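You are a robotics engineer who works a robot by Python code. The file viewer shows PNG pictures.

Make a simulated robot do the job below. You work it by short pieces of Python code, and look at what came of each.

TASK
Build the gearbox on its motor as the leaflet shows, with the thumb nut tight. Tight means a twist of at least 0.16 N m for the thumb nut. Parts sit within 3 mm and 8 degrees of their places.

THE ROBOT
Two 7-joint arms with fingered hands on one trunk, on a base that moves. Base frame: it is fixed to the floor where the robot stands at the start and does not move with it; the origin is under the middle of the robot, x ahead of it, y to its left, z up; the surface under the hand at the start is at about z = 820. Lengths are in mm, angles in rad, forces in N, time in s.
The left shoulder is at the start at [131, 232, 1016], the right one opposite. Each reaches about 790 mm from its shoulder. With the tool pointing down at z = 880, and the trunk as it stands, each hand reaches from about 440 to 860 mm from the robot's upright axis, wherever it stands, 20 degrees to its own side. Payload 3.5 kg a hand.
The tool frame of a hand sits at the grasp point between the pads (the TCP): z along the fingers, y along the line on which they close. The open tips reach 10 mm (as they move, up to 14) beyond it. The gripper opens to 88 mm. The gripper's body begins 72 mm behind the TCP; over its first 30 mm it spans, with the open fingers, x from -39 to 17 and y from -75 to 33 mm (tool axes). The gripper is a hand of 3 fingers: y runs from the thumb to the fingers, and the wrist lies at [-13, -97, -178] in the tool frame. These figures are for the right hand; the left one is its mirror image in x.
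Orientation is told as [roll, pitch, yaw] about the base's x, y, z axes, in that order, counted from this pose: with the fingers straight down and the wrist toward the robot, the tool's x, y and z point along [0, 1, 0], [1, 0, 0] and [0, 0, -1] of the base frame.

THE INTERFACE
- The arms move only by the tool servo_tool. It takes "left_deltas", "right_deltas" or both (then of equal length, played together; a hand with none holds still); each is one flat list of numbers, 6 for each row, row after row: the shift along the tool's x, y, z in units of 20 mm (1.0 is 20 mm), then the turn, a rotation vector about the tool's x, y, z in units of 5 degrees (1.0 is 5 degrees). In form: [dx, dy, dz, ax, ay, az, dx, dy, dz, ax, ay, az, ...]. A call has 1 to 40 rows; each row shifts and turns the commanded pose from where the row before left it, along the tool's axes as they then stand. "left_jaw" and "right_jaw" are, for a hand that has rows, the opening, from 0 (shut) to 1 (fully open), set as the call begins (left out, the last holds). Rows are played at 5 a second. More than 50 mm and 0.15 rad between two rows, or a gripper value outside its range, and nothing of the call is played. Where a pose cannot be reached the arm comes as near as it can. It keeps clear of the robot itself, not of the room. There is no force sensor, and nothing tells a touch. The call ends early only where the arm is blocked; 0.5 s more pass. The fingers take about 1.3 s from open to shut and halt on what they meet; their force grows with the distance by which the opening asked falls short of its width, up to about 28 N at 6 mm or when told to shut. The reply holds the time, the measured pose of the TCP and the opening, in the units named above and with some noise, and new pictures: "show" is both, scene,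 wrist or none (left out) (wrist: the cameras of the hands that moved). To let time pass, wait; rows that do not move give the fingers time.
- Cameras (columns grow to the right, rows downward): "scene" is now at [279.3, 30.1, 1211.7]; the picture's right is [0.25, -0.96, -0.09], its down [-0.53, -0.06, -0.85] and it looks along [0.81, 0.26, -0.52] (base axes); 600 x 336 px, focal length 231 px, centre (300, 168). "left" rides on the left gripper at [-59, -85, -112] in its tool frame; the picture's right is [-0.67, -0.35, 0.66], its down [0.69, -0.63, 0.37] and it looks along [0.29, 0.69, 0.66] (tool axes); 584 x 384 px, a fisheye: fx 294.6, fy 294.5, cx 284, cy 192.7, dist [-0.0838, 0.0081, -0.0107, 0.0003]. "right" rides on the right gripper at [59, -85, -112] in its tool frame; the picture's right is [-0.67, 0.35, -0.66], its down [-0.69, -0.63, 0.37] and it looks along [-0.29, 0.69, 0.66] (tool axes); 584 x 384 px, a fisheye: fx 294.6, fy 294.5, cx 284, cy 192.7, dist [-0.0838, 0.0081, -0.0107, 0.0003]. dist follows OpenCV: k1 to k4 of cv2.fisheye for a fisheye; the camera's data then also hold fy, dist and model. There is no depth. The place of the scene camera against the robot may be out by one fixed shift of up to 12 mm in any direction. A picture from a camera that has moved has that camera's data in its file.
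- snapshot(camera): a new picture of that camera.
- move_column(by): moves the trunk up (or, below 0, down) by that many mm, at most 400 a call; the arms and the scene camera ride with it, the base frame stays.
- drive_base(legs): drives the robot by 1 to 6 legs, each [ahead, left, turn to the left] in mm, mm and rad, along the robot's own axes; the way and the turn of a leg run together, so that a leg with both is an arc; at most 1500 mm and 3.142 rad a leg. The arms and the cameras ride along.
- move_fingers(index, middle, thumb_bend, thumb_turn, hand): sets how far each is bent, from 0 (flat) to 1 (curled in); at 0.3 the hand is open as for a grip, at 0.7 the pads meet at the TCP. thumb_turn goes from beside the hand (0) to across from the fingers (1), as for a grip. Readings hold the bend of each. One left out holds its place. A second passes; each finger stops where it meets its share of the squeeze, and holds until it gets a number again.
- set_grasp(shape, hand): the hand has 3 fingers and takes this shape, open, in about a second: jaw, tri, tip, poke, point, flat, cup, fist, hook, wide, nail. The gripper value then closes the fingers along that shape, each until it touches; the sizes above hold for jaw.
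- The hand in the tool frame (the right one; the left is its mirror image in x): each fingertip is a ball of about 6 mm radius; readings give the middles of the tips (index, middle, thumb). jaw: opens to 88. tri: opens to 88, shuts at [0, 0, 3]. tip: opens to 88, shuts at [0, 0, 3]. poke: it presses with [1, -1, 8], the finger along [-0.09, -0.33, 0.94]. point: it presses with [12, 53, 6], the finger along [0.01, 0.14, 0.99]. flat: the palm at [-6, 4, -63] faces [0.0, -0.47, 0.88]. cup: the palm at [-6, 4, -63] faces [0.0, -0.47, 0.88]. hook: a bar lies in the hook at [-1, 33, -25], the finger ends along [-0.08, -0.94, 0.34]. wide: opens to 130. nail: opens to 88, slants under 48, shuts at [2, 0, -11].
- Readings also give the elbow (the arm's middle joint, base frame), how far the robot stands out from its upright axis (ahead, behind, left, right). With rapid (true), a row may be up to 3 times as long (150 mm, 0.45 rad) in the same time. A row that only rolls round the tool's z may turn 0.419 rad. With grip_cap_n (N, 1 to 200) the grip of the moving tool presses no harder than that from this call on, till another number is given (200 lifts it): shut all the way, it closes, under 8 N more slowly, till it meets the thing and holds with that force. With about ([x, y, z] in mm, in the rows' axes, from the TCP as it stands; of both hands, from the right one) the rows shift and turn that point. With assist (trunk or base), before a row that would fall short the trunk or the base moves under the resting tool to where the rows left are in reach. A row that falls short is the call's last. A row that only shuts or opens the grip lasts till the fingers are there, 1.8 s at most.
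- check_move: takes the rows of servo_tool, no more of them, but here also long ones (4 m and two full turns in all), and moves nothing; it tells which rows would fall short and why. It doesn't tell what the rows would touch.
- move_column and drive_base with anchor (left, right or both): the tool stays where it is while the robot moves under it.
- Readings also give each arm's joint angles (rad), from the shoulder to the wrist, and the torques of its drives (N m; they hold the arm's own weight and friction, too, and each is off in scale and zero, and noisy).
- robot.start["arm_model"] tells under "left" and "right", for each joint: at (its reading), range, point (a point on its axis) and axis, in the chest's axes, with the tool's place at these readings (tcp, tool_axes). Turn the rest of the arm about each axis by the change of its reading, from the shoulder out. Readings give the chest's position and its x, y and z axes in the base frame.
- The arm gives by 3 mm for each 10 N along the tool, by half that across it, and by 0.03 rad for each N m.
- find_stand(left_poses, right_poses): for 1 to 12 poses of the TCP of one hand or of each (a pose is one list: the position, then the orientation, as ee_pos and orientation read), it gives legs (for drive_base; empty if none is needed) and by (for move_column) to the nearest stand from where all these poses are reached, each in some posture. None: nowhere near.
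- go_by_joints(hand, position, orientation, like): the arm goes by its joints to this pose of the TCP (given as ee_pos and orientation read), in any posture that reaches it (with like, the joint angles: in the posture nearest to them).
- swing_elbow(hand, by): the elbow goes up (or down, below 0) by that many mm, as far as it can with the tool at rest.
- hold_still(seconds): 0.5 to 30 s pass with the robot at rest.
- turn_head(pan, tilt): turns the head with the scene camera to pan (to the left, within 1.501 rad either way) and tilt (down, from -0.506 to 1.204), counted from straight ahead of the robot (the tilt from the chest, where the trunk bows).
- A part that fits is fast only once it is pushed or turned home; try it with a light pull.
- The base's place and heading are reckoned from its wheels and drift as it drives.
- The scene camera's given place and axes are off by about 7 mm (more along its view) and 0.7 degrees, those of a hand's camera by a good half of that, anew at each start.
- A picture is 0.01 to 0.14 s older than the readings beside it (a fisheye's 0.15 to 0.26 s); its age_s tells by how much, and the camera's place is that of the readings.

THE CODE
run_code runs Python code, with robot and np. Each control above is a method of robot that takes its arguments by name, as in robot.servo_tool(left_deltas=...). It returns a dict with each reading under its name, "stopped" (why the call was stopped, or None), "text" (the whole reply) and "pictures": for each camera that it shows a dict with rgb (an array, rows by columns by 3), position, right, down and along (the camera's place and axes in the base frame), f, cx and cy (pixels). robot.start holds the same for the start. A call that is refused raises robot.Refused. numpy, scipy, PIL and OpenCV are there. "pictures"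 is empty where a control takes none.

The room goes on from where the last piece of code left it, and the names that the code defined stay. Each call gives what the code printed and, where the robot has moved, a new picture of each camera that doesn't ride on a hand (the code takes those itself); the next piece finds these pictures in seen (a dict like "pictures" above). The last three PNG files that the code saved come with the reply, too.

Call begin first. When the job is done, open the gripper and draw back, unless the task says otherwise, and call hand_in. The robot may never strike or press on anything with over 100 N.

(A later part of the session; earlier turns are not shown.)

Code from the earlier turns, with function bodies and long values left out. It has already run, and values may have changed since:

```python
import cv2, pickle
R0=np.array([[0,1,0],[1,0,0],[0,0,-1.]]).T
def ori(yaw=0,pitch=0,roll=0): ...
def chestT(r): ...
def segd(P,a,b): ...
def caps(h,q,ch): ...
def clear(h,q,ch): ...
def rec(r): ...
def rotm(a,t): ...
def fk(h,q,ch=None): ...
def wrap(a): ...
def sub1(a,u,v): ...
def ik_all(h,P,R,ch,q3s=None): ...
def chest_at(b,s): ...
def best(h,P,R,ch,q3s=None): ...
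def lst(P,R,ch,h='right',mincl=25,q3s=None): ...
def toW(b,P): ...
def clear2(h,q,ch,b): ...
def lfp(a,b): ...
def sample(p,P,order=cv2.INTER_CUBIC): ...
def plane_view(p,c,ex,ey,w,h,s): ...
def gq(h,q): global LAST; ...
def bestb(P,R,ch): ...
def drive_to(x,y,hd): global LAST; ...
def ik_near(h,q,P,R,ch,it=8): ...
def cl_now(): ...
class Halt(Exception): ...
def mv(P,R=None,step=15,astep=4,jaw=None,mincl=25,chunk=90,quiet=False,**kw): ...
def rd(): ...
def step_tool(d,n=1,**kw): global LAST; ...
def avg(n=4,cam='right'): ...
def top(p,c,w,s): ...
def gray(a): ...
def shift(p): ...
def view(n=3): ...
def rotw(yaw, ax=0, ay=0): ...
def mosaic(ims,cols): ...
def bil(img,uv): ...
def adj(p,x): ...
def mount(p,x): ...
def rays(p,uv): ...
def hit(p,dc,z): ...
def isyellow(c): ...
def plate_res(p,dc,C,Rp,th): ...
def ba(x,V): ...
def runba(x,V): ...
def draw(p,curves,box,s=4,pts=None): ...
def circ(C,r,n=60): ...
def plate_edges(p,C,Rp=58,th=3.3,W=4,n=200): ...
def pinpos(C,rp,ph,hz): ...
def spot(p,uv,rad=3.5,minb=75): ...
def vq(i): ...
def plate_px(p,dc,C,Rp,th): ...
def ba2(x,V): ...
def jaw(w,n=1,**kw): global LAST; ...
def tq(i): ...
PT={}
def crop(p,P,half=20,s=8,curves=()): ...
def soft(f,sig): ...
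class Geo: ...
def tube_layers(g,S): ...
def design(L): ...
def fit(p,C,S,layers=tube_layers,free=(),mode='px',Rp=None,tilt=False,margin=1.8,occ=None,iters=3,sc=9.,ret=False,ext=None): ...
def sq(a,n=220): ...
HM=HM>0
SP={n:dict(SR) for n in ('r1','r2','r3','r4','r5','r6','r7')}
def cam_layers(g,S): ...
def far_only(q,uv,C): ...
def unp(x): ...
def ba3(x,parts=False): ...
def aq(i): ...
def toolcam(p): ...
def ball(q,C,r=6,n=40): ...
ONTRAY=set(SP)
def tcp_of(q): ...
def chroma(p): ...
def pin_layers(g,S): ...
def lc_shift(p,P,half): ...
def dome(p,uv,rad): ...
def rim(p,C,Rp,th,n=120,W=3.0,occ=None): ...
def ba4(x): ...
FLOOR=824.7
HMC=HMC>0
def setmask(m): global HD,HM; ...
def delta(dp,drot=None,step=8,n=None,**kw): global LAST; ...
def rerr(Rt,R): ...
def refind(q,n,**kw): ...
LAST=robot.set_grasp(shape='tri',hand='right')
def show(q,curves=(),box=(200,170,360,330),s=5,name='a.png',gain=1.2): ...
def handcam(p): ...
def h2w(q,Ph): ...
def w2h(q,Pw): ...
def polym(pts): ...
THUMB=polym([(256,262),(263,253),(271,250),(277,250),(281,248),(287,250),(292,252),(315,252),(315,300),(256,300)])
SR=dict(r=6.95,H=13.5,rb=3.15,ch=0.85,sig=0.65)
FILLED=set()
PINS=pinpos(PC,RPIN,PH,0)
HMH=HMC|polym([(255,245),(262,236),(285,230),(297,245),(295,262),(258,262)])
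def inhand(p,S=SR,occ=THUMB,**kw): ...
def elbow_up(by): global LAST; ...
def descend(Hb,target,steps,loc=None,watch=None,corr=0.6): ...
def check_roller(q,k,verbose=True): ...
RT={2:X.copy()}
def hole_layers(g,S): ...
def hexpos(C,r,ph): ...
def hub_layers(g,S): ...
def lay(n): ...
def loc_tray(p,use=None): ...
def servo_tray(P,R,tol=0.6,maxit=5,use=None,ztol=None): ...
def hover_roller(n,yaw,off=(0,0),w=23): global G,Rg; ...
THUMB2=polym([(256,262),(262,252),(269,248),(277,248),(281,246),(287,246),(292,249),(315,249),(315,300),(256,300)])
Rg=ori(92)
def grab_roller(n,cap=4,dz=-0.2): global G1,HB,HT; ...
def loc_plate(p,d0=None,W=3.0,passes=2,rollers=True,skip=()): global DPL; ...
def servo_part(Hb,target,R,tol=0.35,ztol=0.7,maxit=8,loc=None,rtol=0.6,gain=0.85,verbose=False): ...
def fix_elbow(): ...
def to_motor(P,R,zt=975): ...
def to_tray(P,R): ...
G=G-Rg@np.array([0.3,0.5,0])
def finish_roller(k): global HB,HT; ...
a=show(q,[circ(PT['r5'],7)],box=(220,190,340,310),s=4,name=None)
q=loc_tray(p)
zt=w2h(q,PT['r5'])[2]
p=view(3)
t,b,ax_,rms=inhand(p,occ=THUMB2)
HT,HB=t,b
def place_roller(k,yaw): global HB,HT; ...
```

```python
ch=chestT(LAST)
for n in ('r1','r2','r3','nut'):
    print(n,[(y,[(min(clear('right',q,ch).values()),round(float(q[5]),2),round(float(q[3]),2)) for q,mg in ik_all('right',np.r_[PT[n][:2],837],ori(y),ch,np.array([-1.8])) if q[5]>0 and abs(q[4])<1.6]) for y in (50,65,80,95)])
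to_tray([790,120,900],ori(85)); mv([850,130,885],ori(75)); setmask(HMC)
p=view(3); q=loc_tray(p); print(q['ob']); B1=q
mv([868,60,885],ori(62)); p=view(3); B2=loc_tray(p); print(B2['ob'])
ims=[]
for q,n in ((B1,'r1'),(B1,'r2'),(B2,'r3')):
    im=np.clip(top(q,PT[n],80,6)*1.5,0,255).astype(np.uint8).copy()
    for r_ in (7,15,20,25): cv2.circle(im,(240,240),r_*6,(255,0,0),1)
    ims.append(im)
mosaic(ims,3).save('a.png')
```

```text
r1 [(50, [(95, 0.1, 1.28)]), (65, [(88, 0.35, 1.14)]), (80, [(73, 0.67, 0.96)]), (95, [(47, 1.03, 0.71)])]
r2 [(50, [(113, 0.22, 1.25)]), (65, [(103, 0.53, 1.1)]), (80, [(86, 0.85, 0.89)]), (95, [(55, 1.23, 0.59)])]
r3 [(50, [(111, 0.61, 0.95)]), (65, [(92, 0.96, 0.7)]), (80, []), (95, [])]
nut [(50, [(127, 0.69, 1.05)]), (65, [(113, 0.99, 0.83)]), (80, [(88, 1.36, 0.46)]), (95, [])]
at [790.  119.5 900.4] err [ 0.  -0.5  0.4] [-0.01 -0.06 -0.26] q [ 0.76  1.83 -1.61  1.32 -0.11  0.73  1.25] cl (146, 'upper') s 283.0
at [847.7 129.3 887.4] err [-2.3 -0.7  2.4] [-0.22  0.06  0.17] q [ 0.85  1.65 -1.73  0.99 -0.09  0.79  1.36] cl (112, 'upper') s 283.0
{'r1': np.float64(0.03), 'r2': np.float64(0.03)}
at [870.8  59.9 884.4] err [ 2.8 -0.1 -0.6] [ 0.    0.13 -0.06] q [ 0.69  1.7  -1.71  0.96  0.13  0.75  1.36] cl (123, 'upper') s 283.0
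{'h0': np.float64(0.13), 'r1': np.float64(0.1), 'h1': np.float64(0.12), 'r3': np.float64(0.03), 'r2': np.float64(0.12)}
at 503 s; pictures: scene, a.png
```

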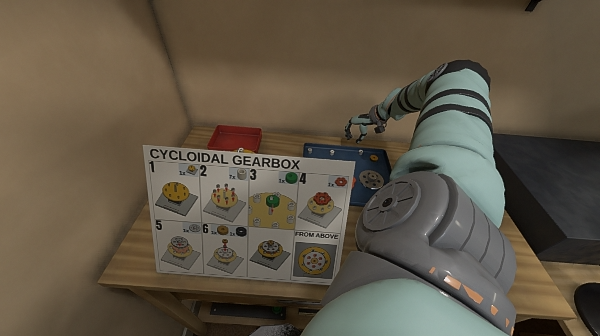

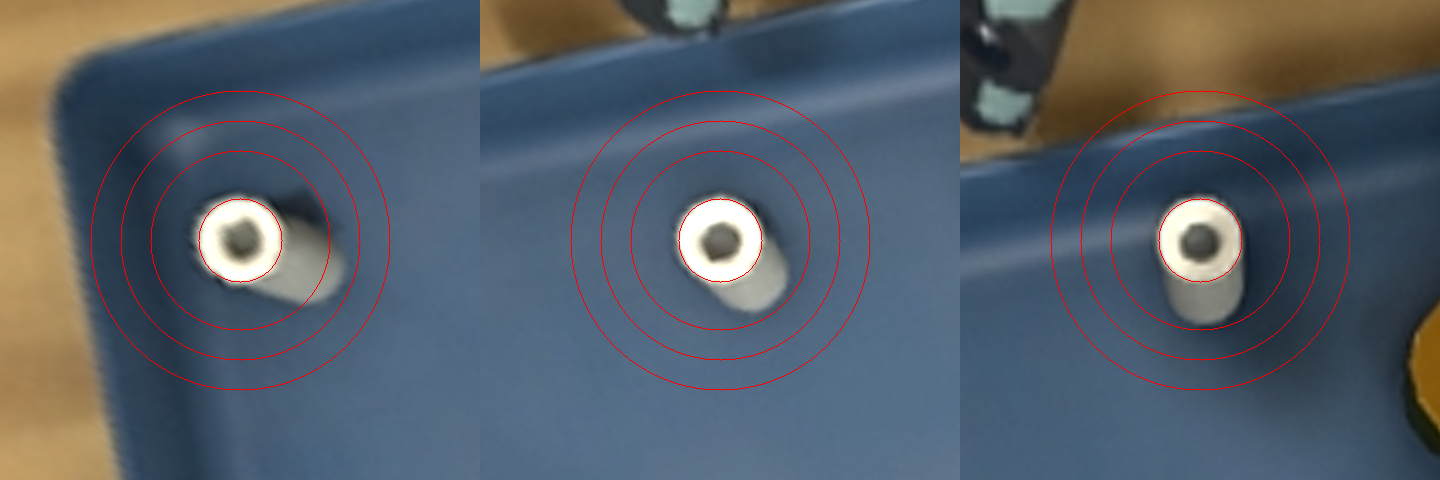

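```python
q=hover_roller('r2',78,w=21); G=G-Rg@np.array([0.3,0.8,0]); grab_roller('r2')
mv([790,150,895],ori(85),quiet=True)
place_roller(6,125)
```

```text
r2 found [-0.18  0.05  0.  ] rms 5.8 {'r1': np.float64(0.03)}
  servo 3 [-0.16 -0.33  0.02] [-0.26 -0.16 -0.08] 1 0.02
  servo 3 [-0.25 -0.33 -0.33] [-0.28 -0.12  0.01] 1 0.01
  on floor [-0.3   1.47  1.19] [-0.018  0.008  1.   ] rms 7 w 6.5 1
  lifted   [-0.31  1.51  1.19] [ -0.3    1.32 -12.31] [-0.001  0.014  1.   ] rms 7 w 6.4 [[6.9, 9.2, 4.6], [-6.7, 6.5, 3.2], [-0.1, -10.9, 1.8]]
at [594.2 353.3 937.8] err [ 1.2 -2.  -0.9] [-0.15 -0.18  0.13] q [ 1.24  1.52 -1.58  1.62 -0.98  0.78  1.81] cl (68, 'cam') s 283.0
  in hand [-0.39  2.13  1.19] [ -0.42   1.77 -12.3 ] [0.002 0.027 1.   ] 10.5
  it 2 e [-0.04  0.69  0.1 ] r [ 0.2   0.22 -0.24] 45 2 0.1 0.41 [ 0.3  0.3 -0.8  0.1  0.1  0.1]
  it 5 e [-0.07 -0.14  0.47] r [ 0.17  0.16 -0.18] 42 2 0.1 0.53 [-0.1 -1.7 -1.6  0.1  0.   0.1]
  left [  0.23   0.26 -12.73] inhand [1.15 0.11 0.  ] [-0.22  0.31  0.07] rms 8 tq [7.2 0.  0.2 0.1] 43 1
  left [ -0.39   0.19 -10.11] inhand [1.08 0.21 0.  ] [-0.69  0.8   0.11] rms 9 tq [ 7.2 -0.   0.3 -0. ] 43 1
  left [-0.09  0.54 -8.05] inhand [0.39 0.48 0.  ] [-0.78  0.35  0.06] rms 9 tq [5.9 0.3 0.4 0.1] 43 2
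  left [ 0.35  0.29 -5.99] inhand [ 0.28 -0.02  0.  ] [-0.82 -0.17  0.06] rms 7 tq [5.3 0.8 0.5 0.1] 36 1
  left [ 0.14  0.38 -2.12] inhand [-0.14 -0.    0.  ] [-0.72  0.04  0.02] rms 8 tq [5.8 0.6 0.4 0.2] 35 1
  clearance (76, 'cam')
  placed 6 [ 0.31  0.33 14.3 ] rms 8.6
at 547 s; pictures: scene, a.png, c.png, b.png
```

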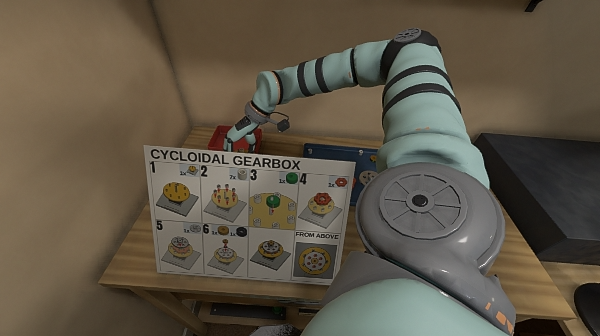

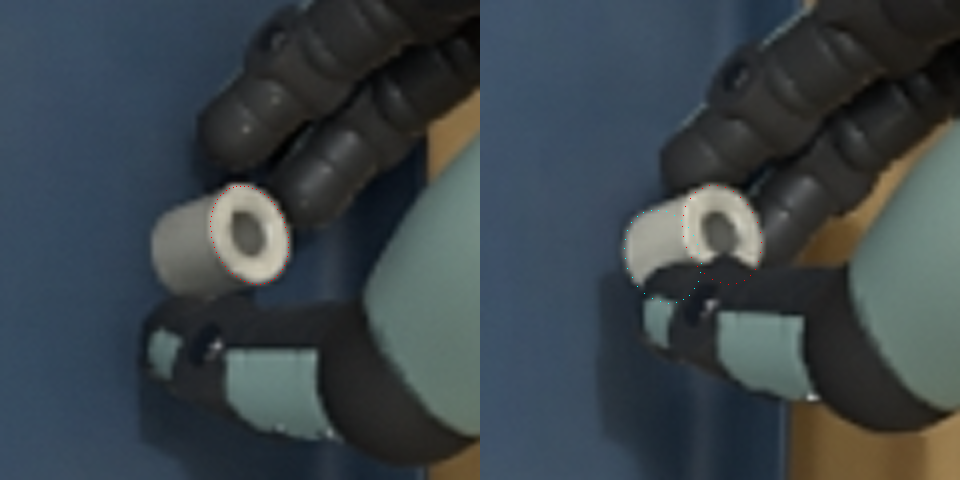

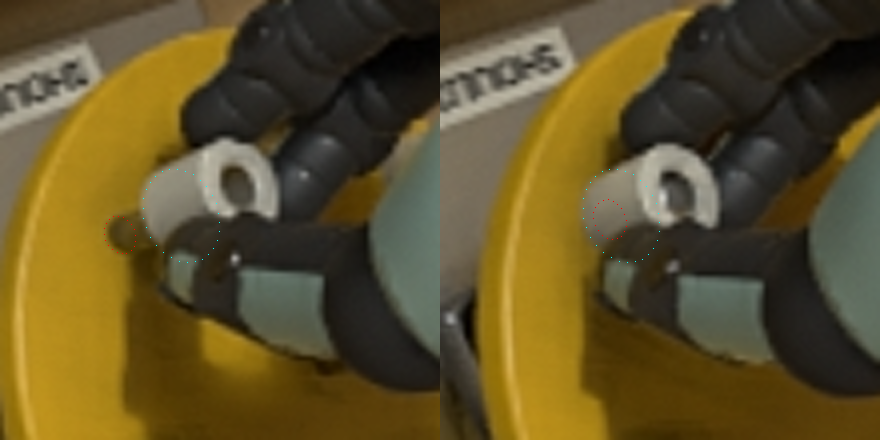

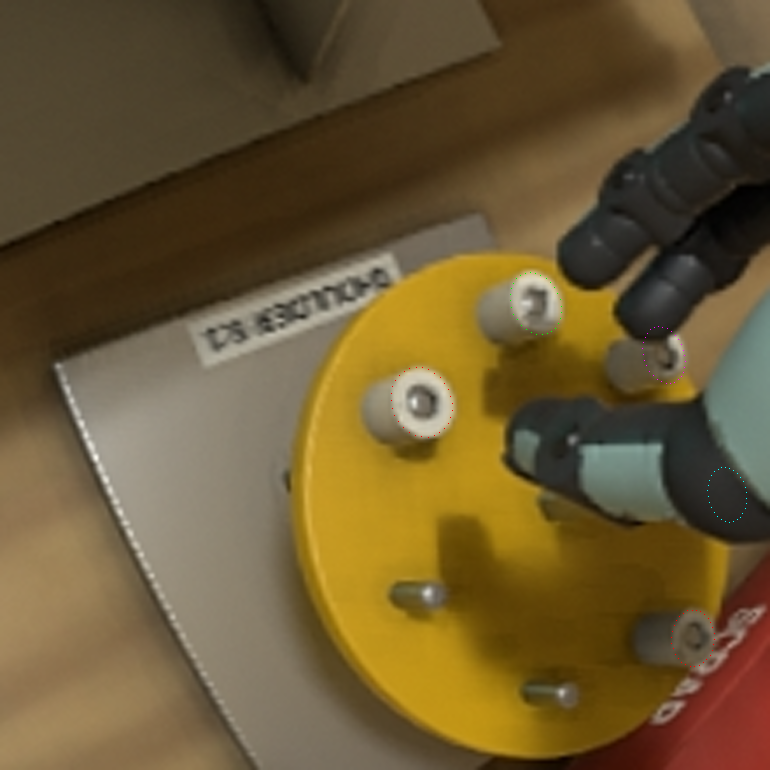

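```python
ch=chestT(LAST)
for y,a in [(100,-15),(100,-20),(100,-25),(95,-20),(90,-15)]:
    print(y,a,[(np.round(q,2).tolist(),min(clear('right',q,ch).values())) for q,mg in ik_all('right',np.r_[PT['r3'][:2],836],rotw(y,0,a),ch,np.array([-1.7])) if q[5]>0 and abs(q[4])<1.8])
for y in (15,25,30):
    print(y,[(np.round(q,2).tolist(),min(clear('right',q,ch).values())) for q,mg in ik_all('right',np.r_[PT['r1'][:2],837],ori(y),ch,np.array([-1.9,-1.6]))])
to_tray([790,90,900],ori(85))
LAST=robot.set_grasp(shape='tip',hand='right'); jaw(22); p=view(2); print(p['tips'],p['w'])
```

```text
100 -15 [([0.47, 1.42, -1.7, 0.47, 0.14, 1.3, 0.45], 76)]
100 -20 [([0.47, 1.52, -1.7, 0.69, 0.29, 1.12, 0.33], 94)]
100 -25 [([0.46, 1.57, -1.7, 0.82, 0.45, 1.01, 0.19], 105)]
95 -20 [([0.48, 1.57, -1.7, 0.8, 0.38, 0.99, 0.38], 102)]
90 -15 [([0.49, 1.55, -1.7, 0.75, 0.3, 1.01, 0.56], 98)]
15 [([1.12, 1.53, -1.9, 1.41, 0.97, -0.59, 1.94], 85), ([1.12, 1.53, -1.9, 1.41, -2.48, 0.59, -1.5], 85), ([0.91, 1.55, -1.6, 1.42, 1.0, -0.67, 1.85], 83), ([0.91, 1.55, -1.6, 1.42, -2.49, 0.67, -1.64], 83)]
25 [([1.1, 1.55, -1.9, 1.4, 0.89, -0.43, 1.78], 89), ([1.1, 1.55, -1.9, 1.4, -2.47, 0.43, -1.58], 89), ([0.89, 1.57, -1.6, 1.4, 0.96, -0.5, 1.65], 88), ([0.89, 1.57, -1.6, 1.4, -2.43, 0.5, -1.75], 88)]
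30 [([1.09, 1.56, -1.9, 1.38, 0.87, -0.34, 1.68], 92), ([1.09, 1.56, -1.9, 1.38, -2.44, 0.34, -1.64], 92), ([0.88, 1.57, -1.6, 1.39, 0.97, -0.41, 1.52], 90), ([0.88, 1.57, -1.6, 1.39, -2.38, 0.41, -1.83], 90)]
at [789.4  90.7 898.3] err [-0.6  0.7 -1.7] [0.24 0.09 0.14] q [ 0.74  1.85 -1.68  1.3  -0.01  0.8   1.11] cl (149, 'upper') s 283.0
[[  0.1  16.9   3.1]
 [ -7.7  -3.2 -38.1]
 [ -0.2 -16.9   3.6]] 21.7
at 561 s; pictures: scene
```

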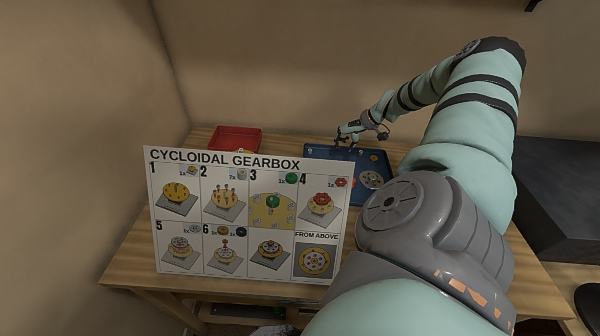

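```python
Rg=rotw(92,0,-18); setmask(HMC); n='r3'
G=np.r_[PT[n][:2],FLOOR+8.8]-Rg@np.array([0.3,0,3.0])
mv([840,40,890],Rg); mv(G+[0,0,42],Rg); p=view(2); q=loc_tray(p); o=refind(q,n); print(o['C']-PT[n],o['rms'],q['ob'])
assert np.linalg.norm(o['C']-PT[n])<1.5
q=servo_tray(G+[0,0,18],Rg,tol=0.6,ztol=1.5); a=show(q,[circ(PT[n],7,30)],box=(200,170,360,330),s=4,name=None)
q=servo_tray(G,Rg,tol=0.6,ztol=0.7); b=show(q,[circ(PT[n],7,30)],box=(200,170,360,330),s=4,name=None); mosaic([a,b],2).save('a.png'); print(q['ob'])
```

```text
at [838.9  39.5 891.2] err [-1.1 -0.5  1.2] [-0.23 -0.06  0.02] q [ 0.58  1.83 -1.66  1.2   0.35  0.77  0.52] cl (147, 'upper') s 283.0
at [870.7  19.5 879.3] err [ 2.2 -1.4  0.9] [-0.12  0.06 -0.1 ] q [ 0.61  1.7  -1.81  0.92  0.34  0.97  0.49] cl (124, 'upper') s 283.0
[0.073 0.037 0.   ] 6.545739451134386 {'nut': np.float64(0.15), 'h0': np.float64(0.04), 'h2': np.float64(0.1), 'r1': np.float64(0.05), 'h1': np.float64(0.13), 'h5': np.float64(0.12), 'r3': np.float64(0.1)}
  servo 4 [-0.37 -0.4   0.41] [ 0.25 -0.02  0.11] 6 0.15
  servo 3 [-0.3  -0.07  0.51] [ 0.11 -0.1   0.1 ] 6 0.17
{'nut': np.float64(0.07), 'h0': np.float64(0.17), 'h2': np.float64(0.15), 'r1': np.float64(0.08), 'h1': np.float64(0.08), 'h5': np.float64(0.13)}
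at 572 s; pictures: scene, a.png
```

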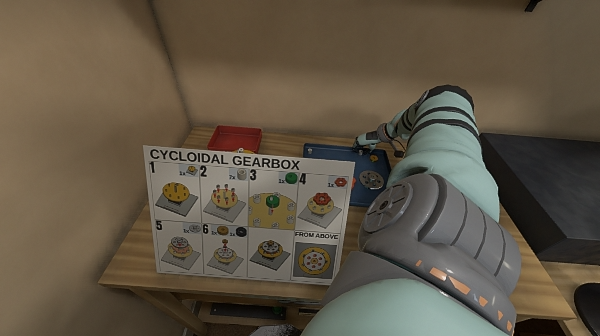

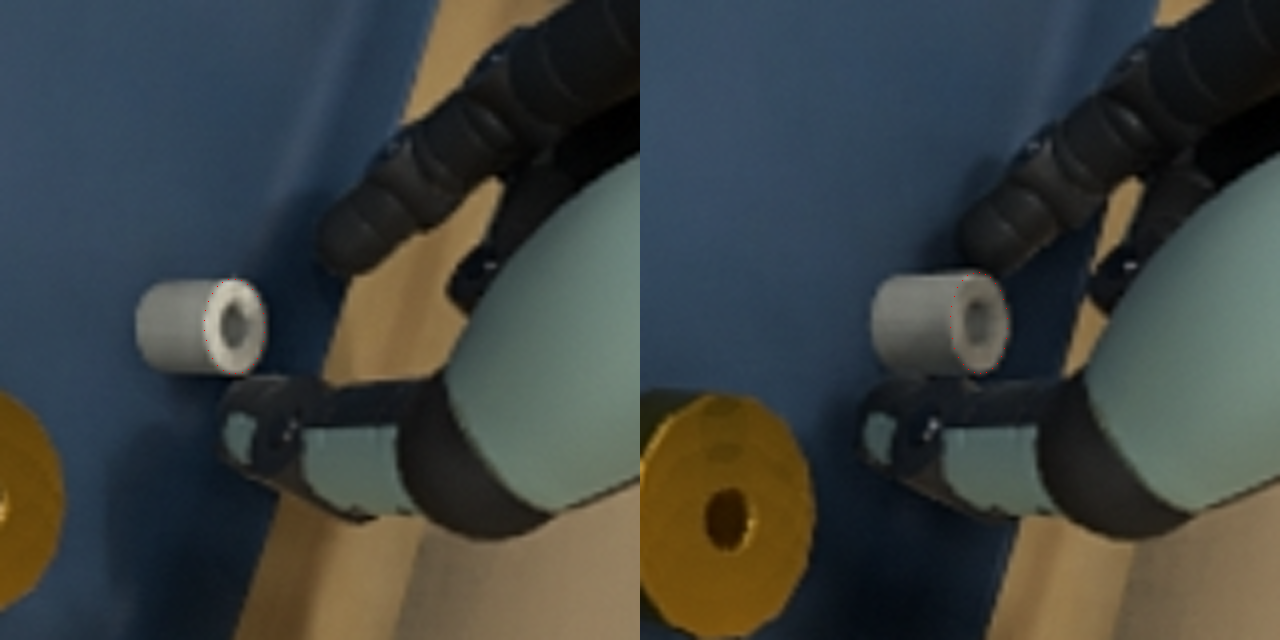

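```python
jaw(0,grip_cap_n=4); ONTRAY.discard(n); setmask(HMH); p=view(2); q=loc_tray(p); Tg=tcp_of(q)[0]; print(p['w'],p['tips'])
o=fit(q,PT[n],SR,mode='xy',occ=THUMB,tilt=True); print(o['C']-PT[n],o['R'][:,2],o['rms']); Hn=w2h(q,o['C'])
a=show(q,[circ(PT[n],7,30)],box=(220,190,340,310),s=4,name=None)
delta([0,0,6],step=3); p=view(2); q=loc_tray(p); o=fit(q,h2w(q,Hn),SR,mode='xy',occ=THUMB,tilt=True); print(w2h(q,o['C'])-Hn,o['R'][:,2],o['rms'])
b=show(q,[circ(h2w(q,Hn),7,30)],box=(220,190,340,310),s=4,name=None); mosaic([a,b],2).save('a.png')
if o['rms']<13 and np.linalg.norm(w2h(q,o['C'])-Hn)<1.5 and o['R'][2,2]>0.985:
    NEW=np.array([810,75,838.16]); Tn=Tg+NEW-PT[n]
    mv(Tn+[0,0,6],Rg,step=8); q=servo_tray(Tn+[0,0,3],Rg,tol=2,ztol=0.8); q=servo_tray(Tn+[0,0,0.1],Rg,tol=2,ztol=0.5,maxit=3)
    jaw(24,n=3); delta([0,0,20],step=5); setmask(HMC); p=view(3); q=loc_tray(p); PT[n]=NEW; o=fit(q,NEW,SR,mode='xy',occ=HM,iters=5); print(o['C'],o['rms']); PT[n]=o['C']; ONTRAY.add(n)
    show(q,[circ(PT[n],7,30)],box=(200,170,360,330),s=4,name='b.png')
```

```text
8.7 [[  1.2  10.6   2.8]
 [ -6.6  -2.5 -46.8]
 [  0.6 -10.2   2.3]]
[-0.271  0.237  0.   ] [-0.028 -0.022  0.999] 4.31364315897047
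[0.01  0.15  0.049] [-0.037 -0.027  0.999] 5.1821873944437735
at [810.8  74.2 841.7] err [ 1.1 -0.7 -0.2] [-0.17 -0.05 -0.1 ] q [ 0.6   1.76 -1.69  1.31  0.56  0.59  0.39] cl (134, 'upper') s 283.0
  servo 2 [-0.29 -1.11  0.43] [ 0.23 -0.06  0.1 ] 4 0.19
  servo 1 [0.46 0.77 0.17] [ 0.21 -0.09  0.11] 4 0.22
[809.66   74.186 838.16 ] 4.815904356466552
at 585 s; pictures: scene, a.png, b.png
```

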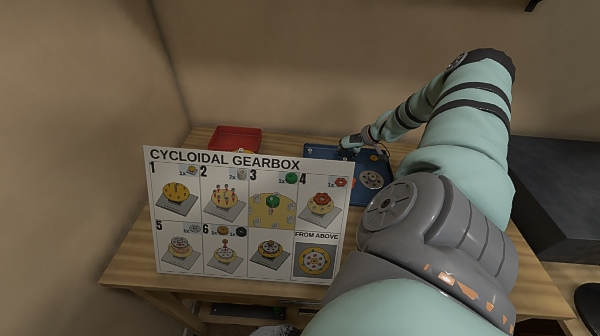

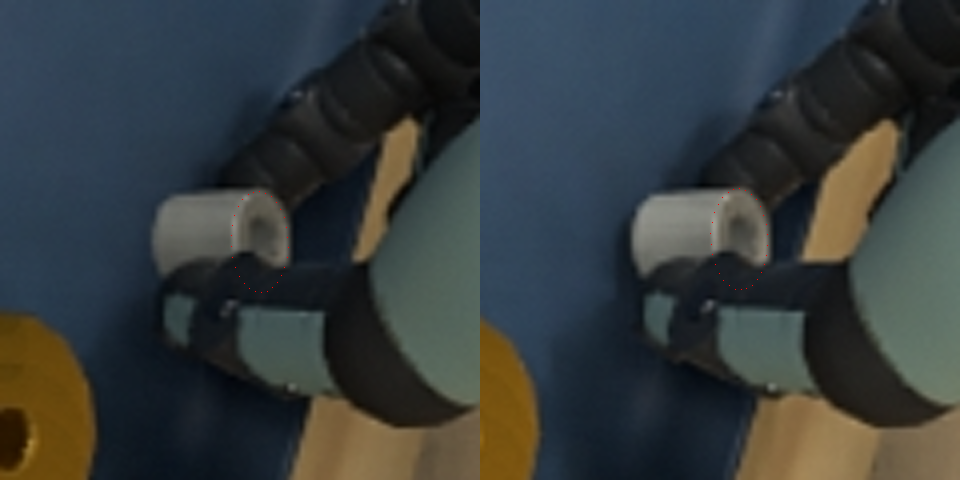

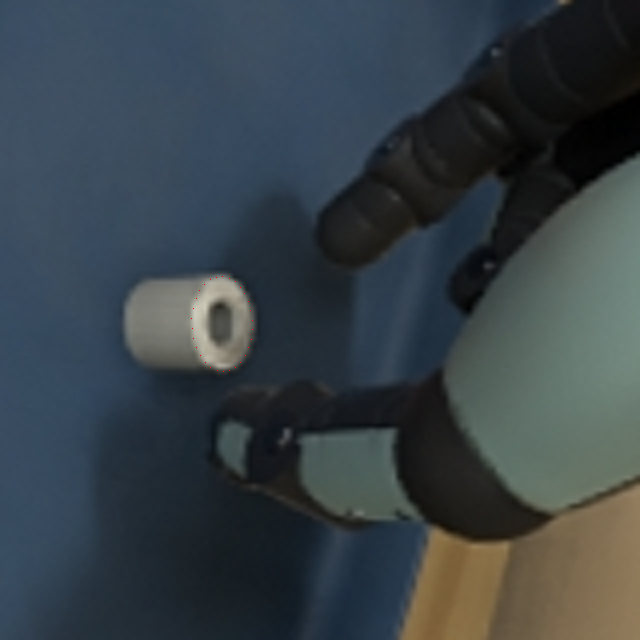

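```python
n='r1'; Rg=rotw(48,0,12); G=np.r_[PT[n][:2],FLOOR+8.8]-Rg@np.array([0.3,0,3.0]); ch=chestT(LAST)
print([(np.round(q,2).tolist(),min(clear('right',q,ch).values())) for q,mg in ik_all('right',G,Rg,ch,np.array([-1.9,-1.6]))])
mv([805,90,885],ori(85),jaw=20/88); mv([812,170,885],rotw(70,0,12)); mv(G+[0,0,42],Rg)
p=view(2); q=loc_tray(p); o=refind(q,n); print(o['C']-PT[n],o['rms'],q['ob']); C1=q
ims=[]
for z in (FLOOR,841):
  for k_ in (B1,q):
    im=np.clip(top(k_,np.r_[PT[n][:2],z],80,5)*1.5,0,255).astype(np.uint8).copy()
    for r_ in (7,15,20,25): cv2.circle(im,(200,200),r_*5,(255,0,0),1)
    ims.append(im)
mosaic(ims,4).save('a.png')
```

```text
[([0.98, 1.52, -1.9, 1.12, -2.68, -0.36, -1.15], 87), ([0.98, 1.52, -1.9, 1.12, 0.28, 0.36, 1.81], 87), ([0.79, 1.54, -1.6, 1.13, -0.08, 0.34, 2.08], 87)]
at [805.2  88.7 884.8] err [ 0.2 -1.3 -0.2] [0.07 0.17 0.08] q [ 0.79  1.77 -1.77  1.17  0.02  0.86  1.05] cl (135, 'upper') s 283.0
at [812.5 169.5 885.5] err [ 0.5 -0.5  0.5] [-0.06 -0.    0.13] q [ 0.93  1.63 -1.8   1.04 -0.07  0.83  1.55] cl (107, 'upper') s 283.0
at [816.1 204.2 876.8] err [-1.   0.4 -1.6] [0.34 0.2  0.13] q [ 1.06  1.64 -1.88  1.25  0.03  0.34  2.03] cl (113, 'upper') s 283.0
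[-0.086  0.229  0.   ] 3.201068436627738 {}
at 591 s; pictures: scene, a.png
```

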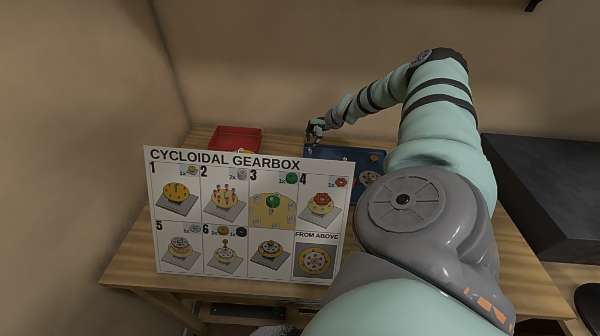

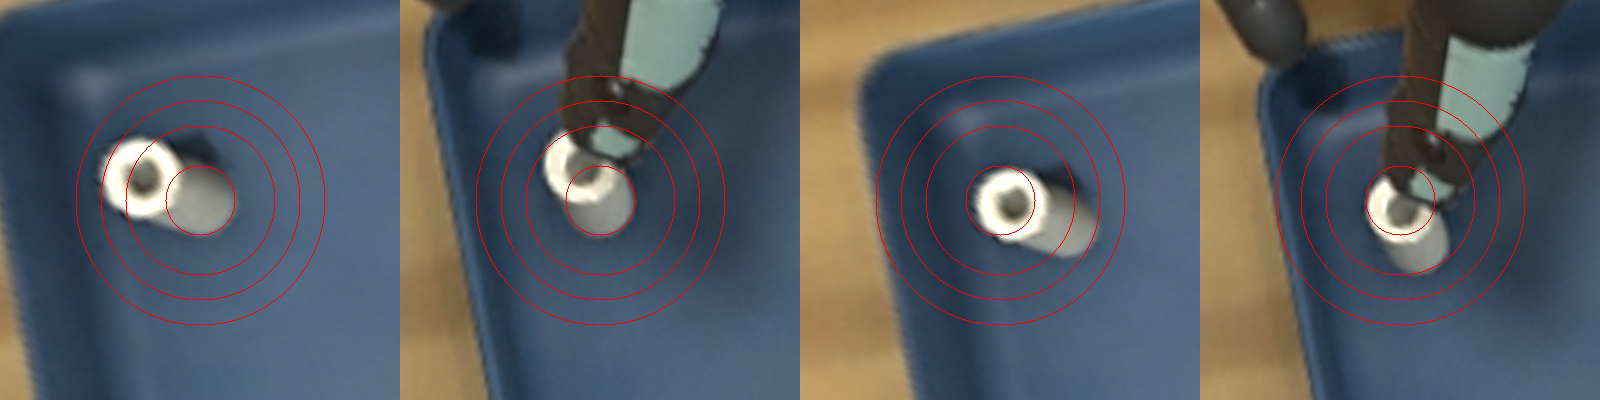

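```python
def servo_on(n,Hn,R,tol=0.6,ztol=0.8,maxit=5,zt=None,layers=None,S=None):
    """put the tool so that the part's top centre is at Hn in the hand frame; height from readings and landmarks"""
    for i in range(maxit+1):
        p=view(2); q=loc_tray(p,ONTRAY-{n}); o=fit(q,PT[n],S or SP[n],layers or lay(n),mode='xy',occ=HM); T,Rt=tcp_of(q)
        if o['rms']>13 or np.linalg.norm(o['C']-PT[n])>3.5: show(q,[circ(o['C'],7,30)]); raise Halt('part not as mapped %s %s'%(o['C']-PT[n],o['rms']))
        e=o['C']-(T+R@R0.T@Hn); r=rerr(Rt,R)
        if (np.linalg.norm(e[:2])<tol and abs(e[2])<ztol) or i==maxit: print('  servo',i,np.round(e,2),np.round(r,2),q['nob'],'rms %.0f'%o['rms']); q['C']=o['C']; return q
        delta(e*0.9,r*0.8 if np.linalg.norm(r)>0.6 else None)
def Hof(n,G,R): return R0@R.T@(PT[n]-G)
q=servo_on(n,Hof(n,G+[0,0,18],Rg),Rg,ztol=1.5); q=servo_on(n,Hof(n,G+[0,0,0.3],Rg),Rg)
a=show(q,[circ(q['C'],7,30)],box=(220,190,340,310),s=4,name=None)
jaw(0,grip_cap_n=4); ONTRAY.discard(n); setmask(HMH); p=view(2); q=loc_tray(p); Tg=tcp_of(q)[0]; print(p['w'],p['tips'])
o=fit(q,PT[n],SR,mode='xy',occ=THUMB,tilt=True); print(o['C']-PT[n],o['R'][:,2],o['rms']); Hn=w2h(q,o['C'])
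delta([0,0,6],step=3); p=view(2); q=loc_tray(p); o=fit(q,h2w(q,Hn),SR,mode='xy',occ=THUMB,tilt=True); print(w2h(q,o['C'])-Hn,o['R'][:,2],o['rms'])
b=show(q,[circ(h2w(q,Hn),7,30)],box=(220,190,340,310),s=4,name=None); mosaic([a,b],2).save('a.png')
if o['rms']<13 and np.linalg.norm(w2h(q,o['C'])-Hn)<1.5 and o['R'][2,2]>0.985:
    NEW=np.array([785,150,838.16]); Tn=Tg+NEW-PT[n]
    mv(Tn+[0,0,6],Rg,step=8); q=servo_tray(Tn+[0,0,3],Rg,tol=2,ztol=0.8); q=servo_tray(Tn+[0,0,0.1],Rg,tol=2,ztol=0.5,maxit=3)
    jaw(24,n=3); delta([0,0,20],step=5); setmask(HMC); p=view(3); q=loc_tray(p); PT[n]=NEW; o=fit(q,NEW,SR,mode='xy',occ=HM,iters=5); print(o['C'],o['rms']); PT[n]=o['C']; ONTRAY.add(n)
    show(q,[circ(PT[n],7,30)],box=(200,170,360,330),s=4,name='b.png')
```

```text
servo 2 [ 0.12 -0.49 -0.01] [-0.3  -0.14 -0.14] 0 rms 4
  servo 5 [-0.1   0.61 -0.37] [-0.33 -0.12 -0.14] 0 rms 3
9.2 [[ -0.3  11.1   2.7]
 [ -6.9  -2.8 -46.6]
 [ -0.1 -10.3   2.1]]
[2.256 1.289 0.   ] [-0.014 -0.007  1.   ] 5.096645923206508
[-0.02   0.105 -0.023] [-0.011  0.006  1.   ] 5.435696958636394
at [787.3 149.4 842.5] err [-0.5 -0.4 -0.5] [-0.29 -0.15  0.01] q [ 0.63  1.71 -1.53  1.38  0.36  0.28  1.64] cl (125, 'upper') s 283.0
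  servo 2 [ 0.4   0.2  -0.75] [ 0.14 -0.03 -0.05] 1 0.01
  servo 1 [-0.54  0.7   0.36] [ 0.15  0.01 -0.16] 1 0.0
[786.664 150.228 838.16 ] 3.568068500772441
at 612 s; pictures: scene, a.png, b.png
```

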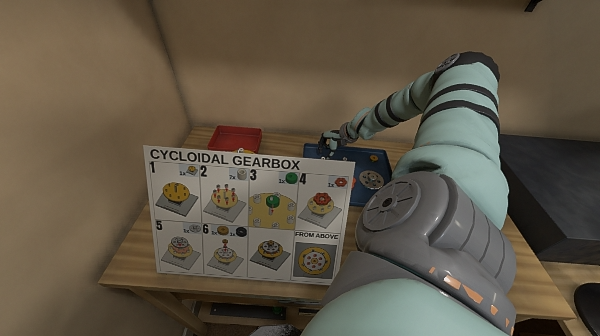

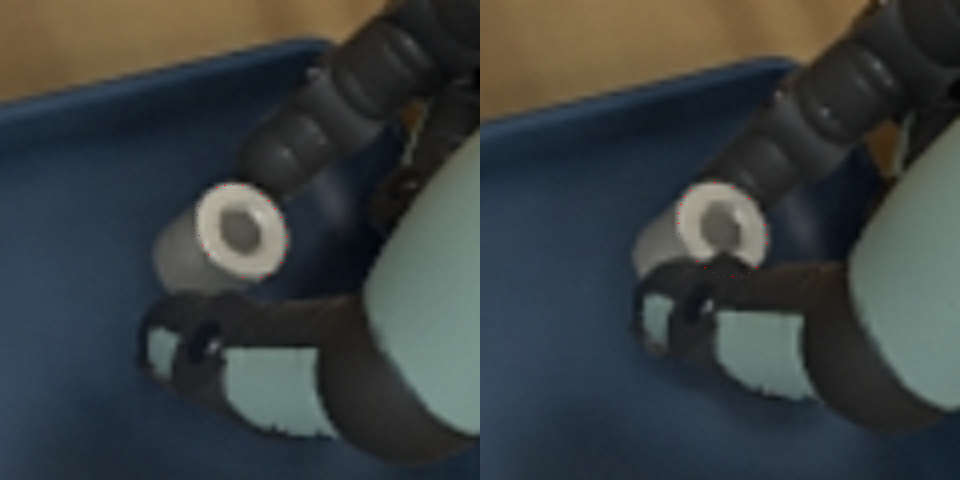

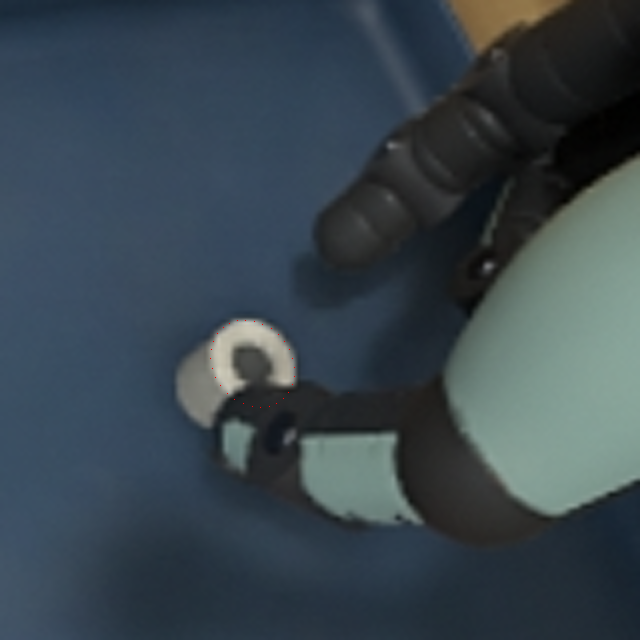

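```python
mv([790,140,890],rotw(70,0,10)); mv([795,120,900],ori(92))
LAST=robot.set_grasp(shape='tri',hand='right'); jaw(22); setmask(HMC)
mv([830,100,900],ori(85)); p=view(3); q=loc_tray(p,ONTRAY-{'r1','r3'}); print(q['ob'])
for n in ('r1','r3'):
    o=refind(q,n); print(n,o['C']-PT[n],o['rms']); PT[n]=o['C']
q=hover_roller('r1',98,w=22); G=G-Rg@np.array([0.3,0.8,0]); grab_roller('r1')
place_roller(0,135)
```

```text
at [790.8 141.7 890.2] err [0.8 1.7 0.2] [-0.1   0.06 -0.39] q [ 0.76  1.76 -1.61  1.26 -0.07  0.7   1.55] cl (133, 'upper') s 283.0
at [794.7 118.1 899.7] err [-0.3 -1.9 -0.3] [-0.05 -0.23  0.13] q [ 0.72  1.78 -1.56  1.2  -0.2   0.89  1.14] cl (136, 'upper') s 283.0
at [829.4  99.3 899.7] err [-0.6 -0.7 -0.3] [-0.09  0.24  0.08] q [ 0.79  1.72 -1.71  1.03 -0.11  0.96  1.14] cl (125, 'upper') s 283.0
{'h0': np.float64(0.11), 'ring': np.float64(0.12), 'h1': np.float64(0.07), 'cam': np.float64(0.08)}
r1 [-0.005 -0.262  0.   ] 7.40230664846078
r3 [-0.254  0.01   0.   ] 7.014916645011437
r1 found [ 0.78 -0.04  0.  ] rms 5.8 {'cam': np.float64(0.07), 'ring': np.float64(0.07)}
  servo 2 [-0.56  0.2  -0.4 ] [-0.12  0.11 -0.01] 2 0.09
  servo 2 [-0.34  0.12 -0.08] [-0.12  0.1  -0.05] 2 0.15
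  on floor [-0.49  0.53  1.37] [-0.001 -0.014  1.   ] rms 6 w 3.9 2
  lifted   [-0.61  0.57  1.37] [ -0.71   0.94 -12.12] [ 0.007 -0.027  1.   ] rms 7 w 3.8 [[8.4, 8.8, 3.6], [-6.8, 8.6, 3.7], [0.7, -12.2, 3.0]]
at [628.9 342.1 940.1] err [-0.2  0.1  1.4] [-0.12 -0.36  0.16] q [ 1.24  1.48 -1.57  1.43 -0.91  1.04  1.41] cl (97, 'upper') s 283.0
  in hand [-0.31  0.66  1.37] [ -0.42   0.82 -12.12] [ 0.008 -0.012  1.   ] 14.0
Traceback (most recent call last):
  File "code92", line 8, in <module>
    place_roller(0,135)
    ~~~~~~~~~~~~^^^^^^^
  File "code84", line 7, in place_roller
    if rms>13 or np.linalg.norm(t-HT)>1.5 or np.hypot(*ax_[:2])>0.09: show(handcam(p),[circ(t,7,30),circ(b,7,30)],box=(220,190,340,310)); raise Halt('roller moved in hand')
                                                                                                                                          ^^^^^^^^^^^^^^^^^^^^^^^^^^^^^^^^^^
Halt: roller moved in hand
at 639 s; pictures: scene, a.png
```

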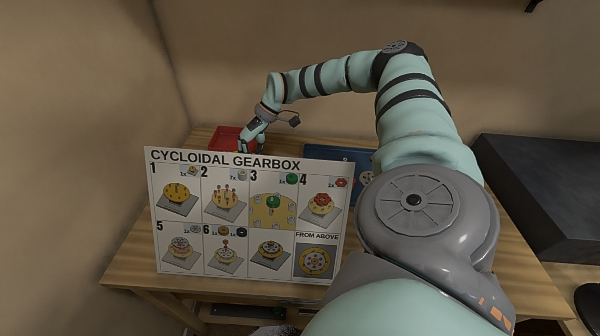

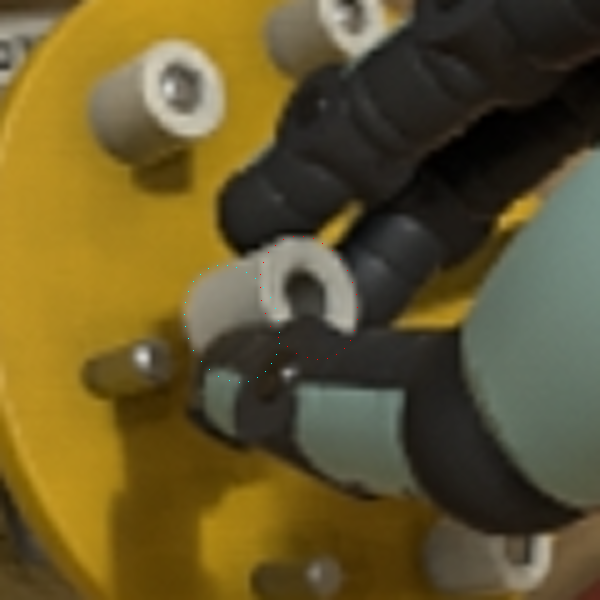

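```python
def insert_roller(k,yaw):
    global HT,HB
    Rk=ori(yaw); setmask(HMH); mv(PINS[k]+[0,0,45],Rk)
    p=view(3); t,b,ax_,rms=inhand(p); print('  in hand',np.round(t,2),np.round(b,2),np.round(ax_,3),round(rms,1))
    if rms>18 or np.linalg.norm(t-HT)>1.5 or np.hypot(*ax_[:2])>0.09: show(handcam(p),[circ(t,7,30),circ(b,7,30)],box=(220,190,340,310)); raise Halt('roller moved in hand')
    HT,HB=t,0.5*(b+HB); tg=PINS[k]+[0.15,0.45,0.7]
    q=servo_part(HB,tg+[0,0,20],Rk,tol=0.8,ztol=1.5); q=servo_part(HB,tg+[0,0,14.7],Rk,tol=0.4)
    a=show(q,[circ(PINS[k],3,20),h2w(q,circ(HB,7,30))],box=(220,200,330,310),s=4,name=None)
    q=descend(HB,tg,[2.5,2,2,3,3],watch=inhand)
    b=show(q,[circ(PINS[k],3,20),h2w(q,circ(HB,7,30))],box=(220,200,330,310),s=4,name=None); mosaic([a,b],2).save('c.png'); print('  clearance',cl_now())
    if q['e'][2]<-5.5: raise Halt('not down')
    finish_roller(k)
insert_roller(0,142)
```

```text
at [628.1 342.6 938. ] err [-1.   0.6 -0.7] [0.   0.   0.04] q [ 1.24  1.44 -1.57  1.36 -0.93  1.16  1.25] cl (90, 'upper') s 283.0
  in hand [-0.29  0.65  1.37] [ -0.42   0.79 -12.12] [ 0.01  -0.011  1.   ] 14.0
  it 2 e [-0.29  0.13 -0.15] r [-0.11  0.1   0.24] 37 0 0.06 9 [ 0.6 -0.9 -0.7 -0.  -0.  -0.1]
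  it 1 e [ 0.38  0.06 -0.52] r [0.03 0.04 0.12] 35 0 0.12 9 [-0.5 -0.2 -0.5 -0.   0.1  0.1]
  left [  0.46   0.49 -12.76] inhand [ 0.3 -0.3  0. ] [-0.29 -0.02  0.03] rms 9 tq [ 7.3 -0.2  0.3  0.1] 32 0
  left [  0.47   0.15 -10.13] inhand [-0.36 -0.62  0.  ] [-0.71  0.4   0.07] rms 8 tq [ 6.6 -0.1  0.4  0.1] 28 0
  left [ 0.12  0.26 -8.57] inhand [-0.76 -0.33  0.  ] [-0.68  0.78  0.06] rms 7 tq [ 8.  -0.6  0.4  0.1] 26 0
  left [ 0.12  0.46 -4.59] inhand [-0.38 -0.31  0.  ] [-0.41  0.51  0.04] rms 6 tq [ 7.9 -1.   0.3 -0.1] 32 0
  left [ 0.17  0.24 -2.8 ] inhand [-0.36  0.08  0.  ] [-0.21  0.21  0.  ] rms 6 tq [ 7.  -0.7  0.4 -0.3] 29 0
  clearance (78, 'upper')
  placed 0 [-0.02  0.69 14.3 ] rms 9.6
at 657 s; pictures: scene, c.png, b.png
```

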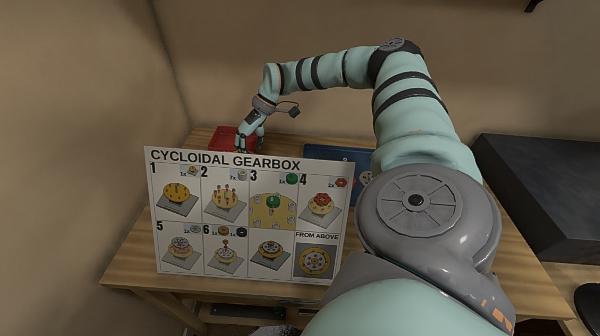

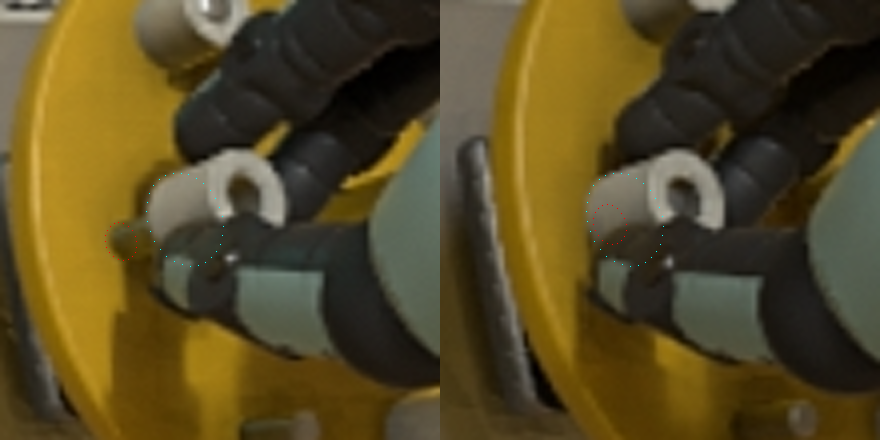

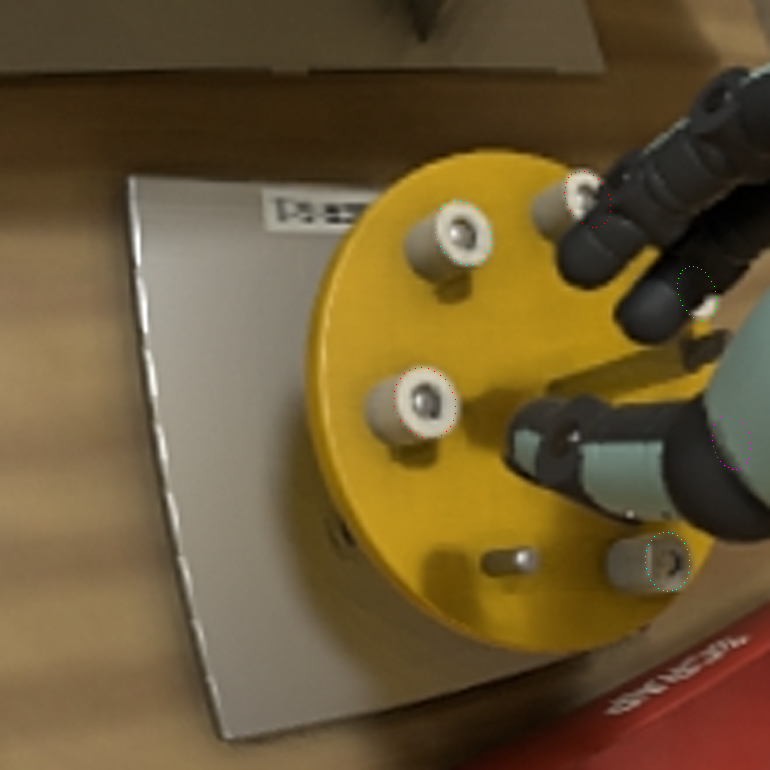

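```python
to_tray([812,80,890],ori(85))
q=hover_roller('r3',82,w=22); G=G-Rg@np.array([0.3,0.8,0]); grab_roller('r3')
mv([780,130,895],ori(92),quiet=True); setmask(HMH); to_motor(PINS[1]+[0,0,70],ori(103))
insert_roller(1,103)
```

```text
at [810.2  81.4 890.5] err [-1.8  1.4  0.5] [ 0.06 -0.01 -0.26] q [ 0.67  1.78 -1.64  1.15 -0.01  0.88  1.07] cl (139, 'upper') s 283.0
r3 found [-0.05  0.01  0.  ] rms 6.8 {'cam': np.float64(0.13), 'h0': np.float64(0.03), 'h2': np.float64(0.11), 'ring': np.float64(0.12), 'h1': np.float64(0.03)}
  servo 2 [-0.34 -0.42 -0.34] [ 0.06  0.08 -0.1 ] 5 0.16
  servo 2 [-0.4  -0.07 -0.05] [ 0.08  0.02 -0.12] 4 0.22
  on floor [ 0.56 -0.72  1.5 ] [ 0.027 -0.012  1.   ] rms 7 w 4.3 5
  lifted   [ 0.42 -0.74  1.5 ] [  0.22  -0.42 -12.  ] [ 0.015 -0.024  1.   ] rms 7 w 4.3 [[6.3, 8.6, 3.4], [-8.5, 9.3, 4.3], [-0.4, -11.0, 2.6]]
at [661.4 362.8 963.1] err [-0.7  0.8 -0.6] [ 0.04 -0.17 -0.5 ] q [ 1.35  1.56 -1.67  1.54 -1.    0.66  2.17] cl (92, 'cam') s 283.0
at [662.3 361.7 939.6] err [ 0.2 -0.3  0.9] [-0.01  0.06  0.25] q [ 1.28  1.53 -1.66  1.51 -0.96  0.62  2.12] cl (94, 'cam') s 283.0
  in hand [ 0.51 -0.86  1.5 ] [  0.23  -0.6  -12.  ] [ 0.021 -0.02   1.   ] 8.7
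  it 2 e [-0.18  0.61 -0.06] r [ 0.08 -0.02 -0.17] 42 4 0.05 0.48 [ 0.9 -0.4  0.   0.1  0.   0.1]
  it 2 e [ 0.16 -0.16  0.54] r [ 0.01 -0.02 -0.16] 42 4 0.05 0.64 [ 0.3  0.3 -1.2 -0.   0.1  0.1]
  left [  0.83  -0.11 -13.08] inhand [0.59 0.06 0.  ] [ 0.03 -0.48  0.02] rms 7 tq [ 7.4 -0.5  0.1 -0.1] 38 4
  left [  0.41   0.63 -11.03] inhand [0.12 0.17 0.  ] [-0.32  0.16  0.02] rms 8 tq [ 7.4 -0.8  0.1 -0.2] 37 4
  left [ 0.36  0.71 -8.23] inhand [0.14 0.18 0.  ] [-0.25  0.07  0.01] rms 8 tq [ 7.4 -1.   0.2 -0.3] 37 4
  left [ 0.47  0.59 -5.92] inhand [-0.1  0.2  0. ] [-0.5  -0.03  0.01] rms 8 tq [ 7.3 -1.1  0.2 -0.3] 37 4
  left [ 0.2   0.   -2.93] inhand [-0.72  0.53  0.  ] [-0.36 -0.05 -0.  ] rms 8 tq [ 7.  -1.2  0.2 -0.5] 39 4
  clearance (92, 'upper')
  placed 1 [ 0.28  0.63 14.3 ] rms 7.7
at 705 s; pictures: scene, a.png, c.png, b.png
```

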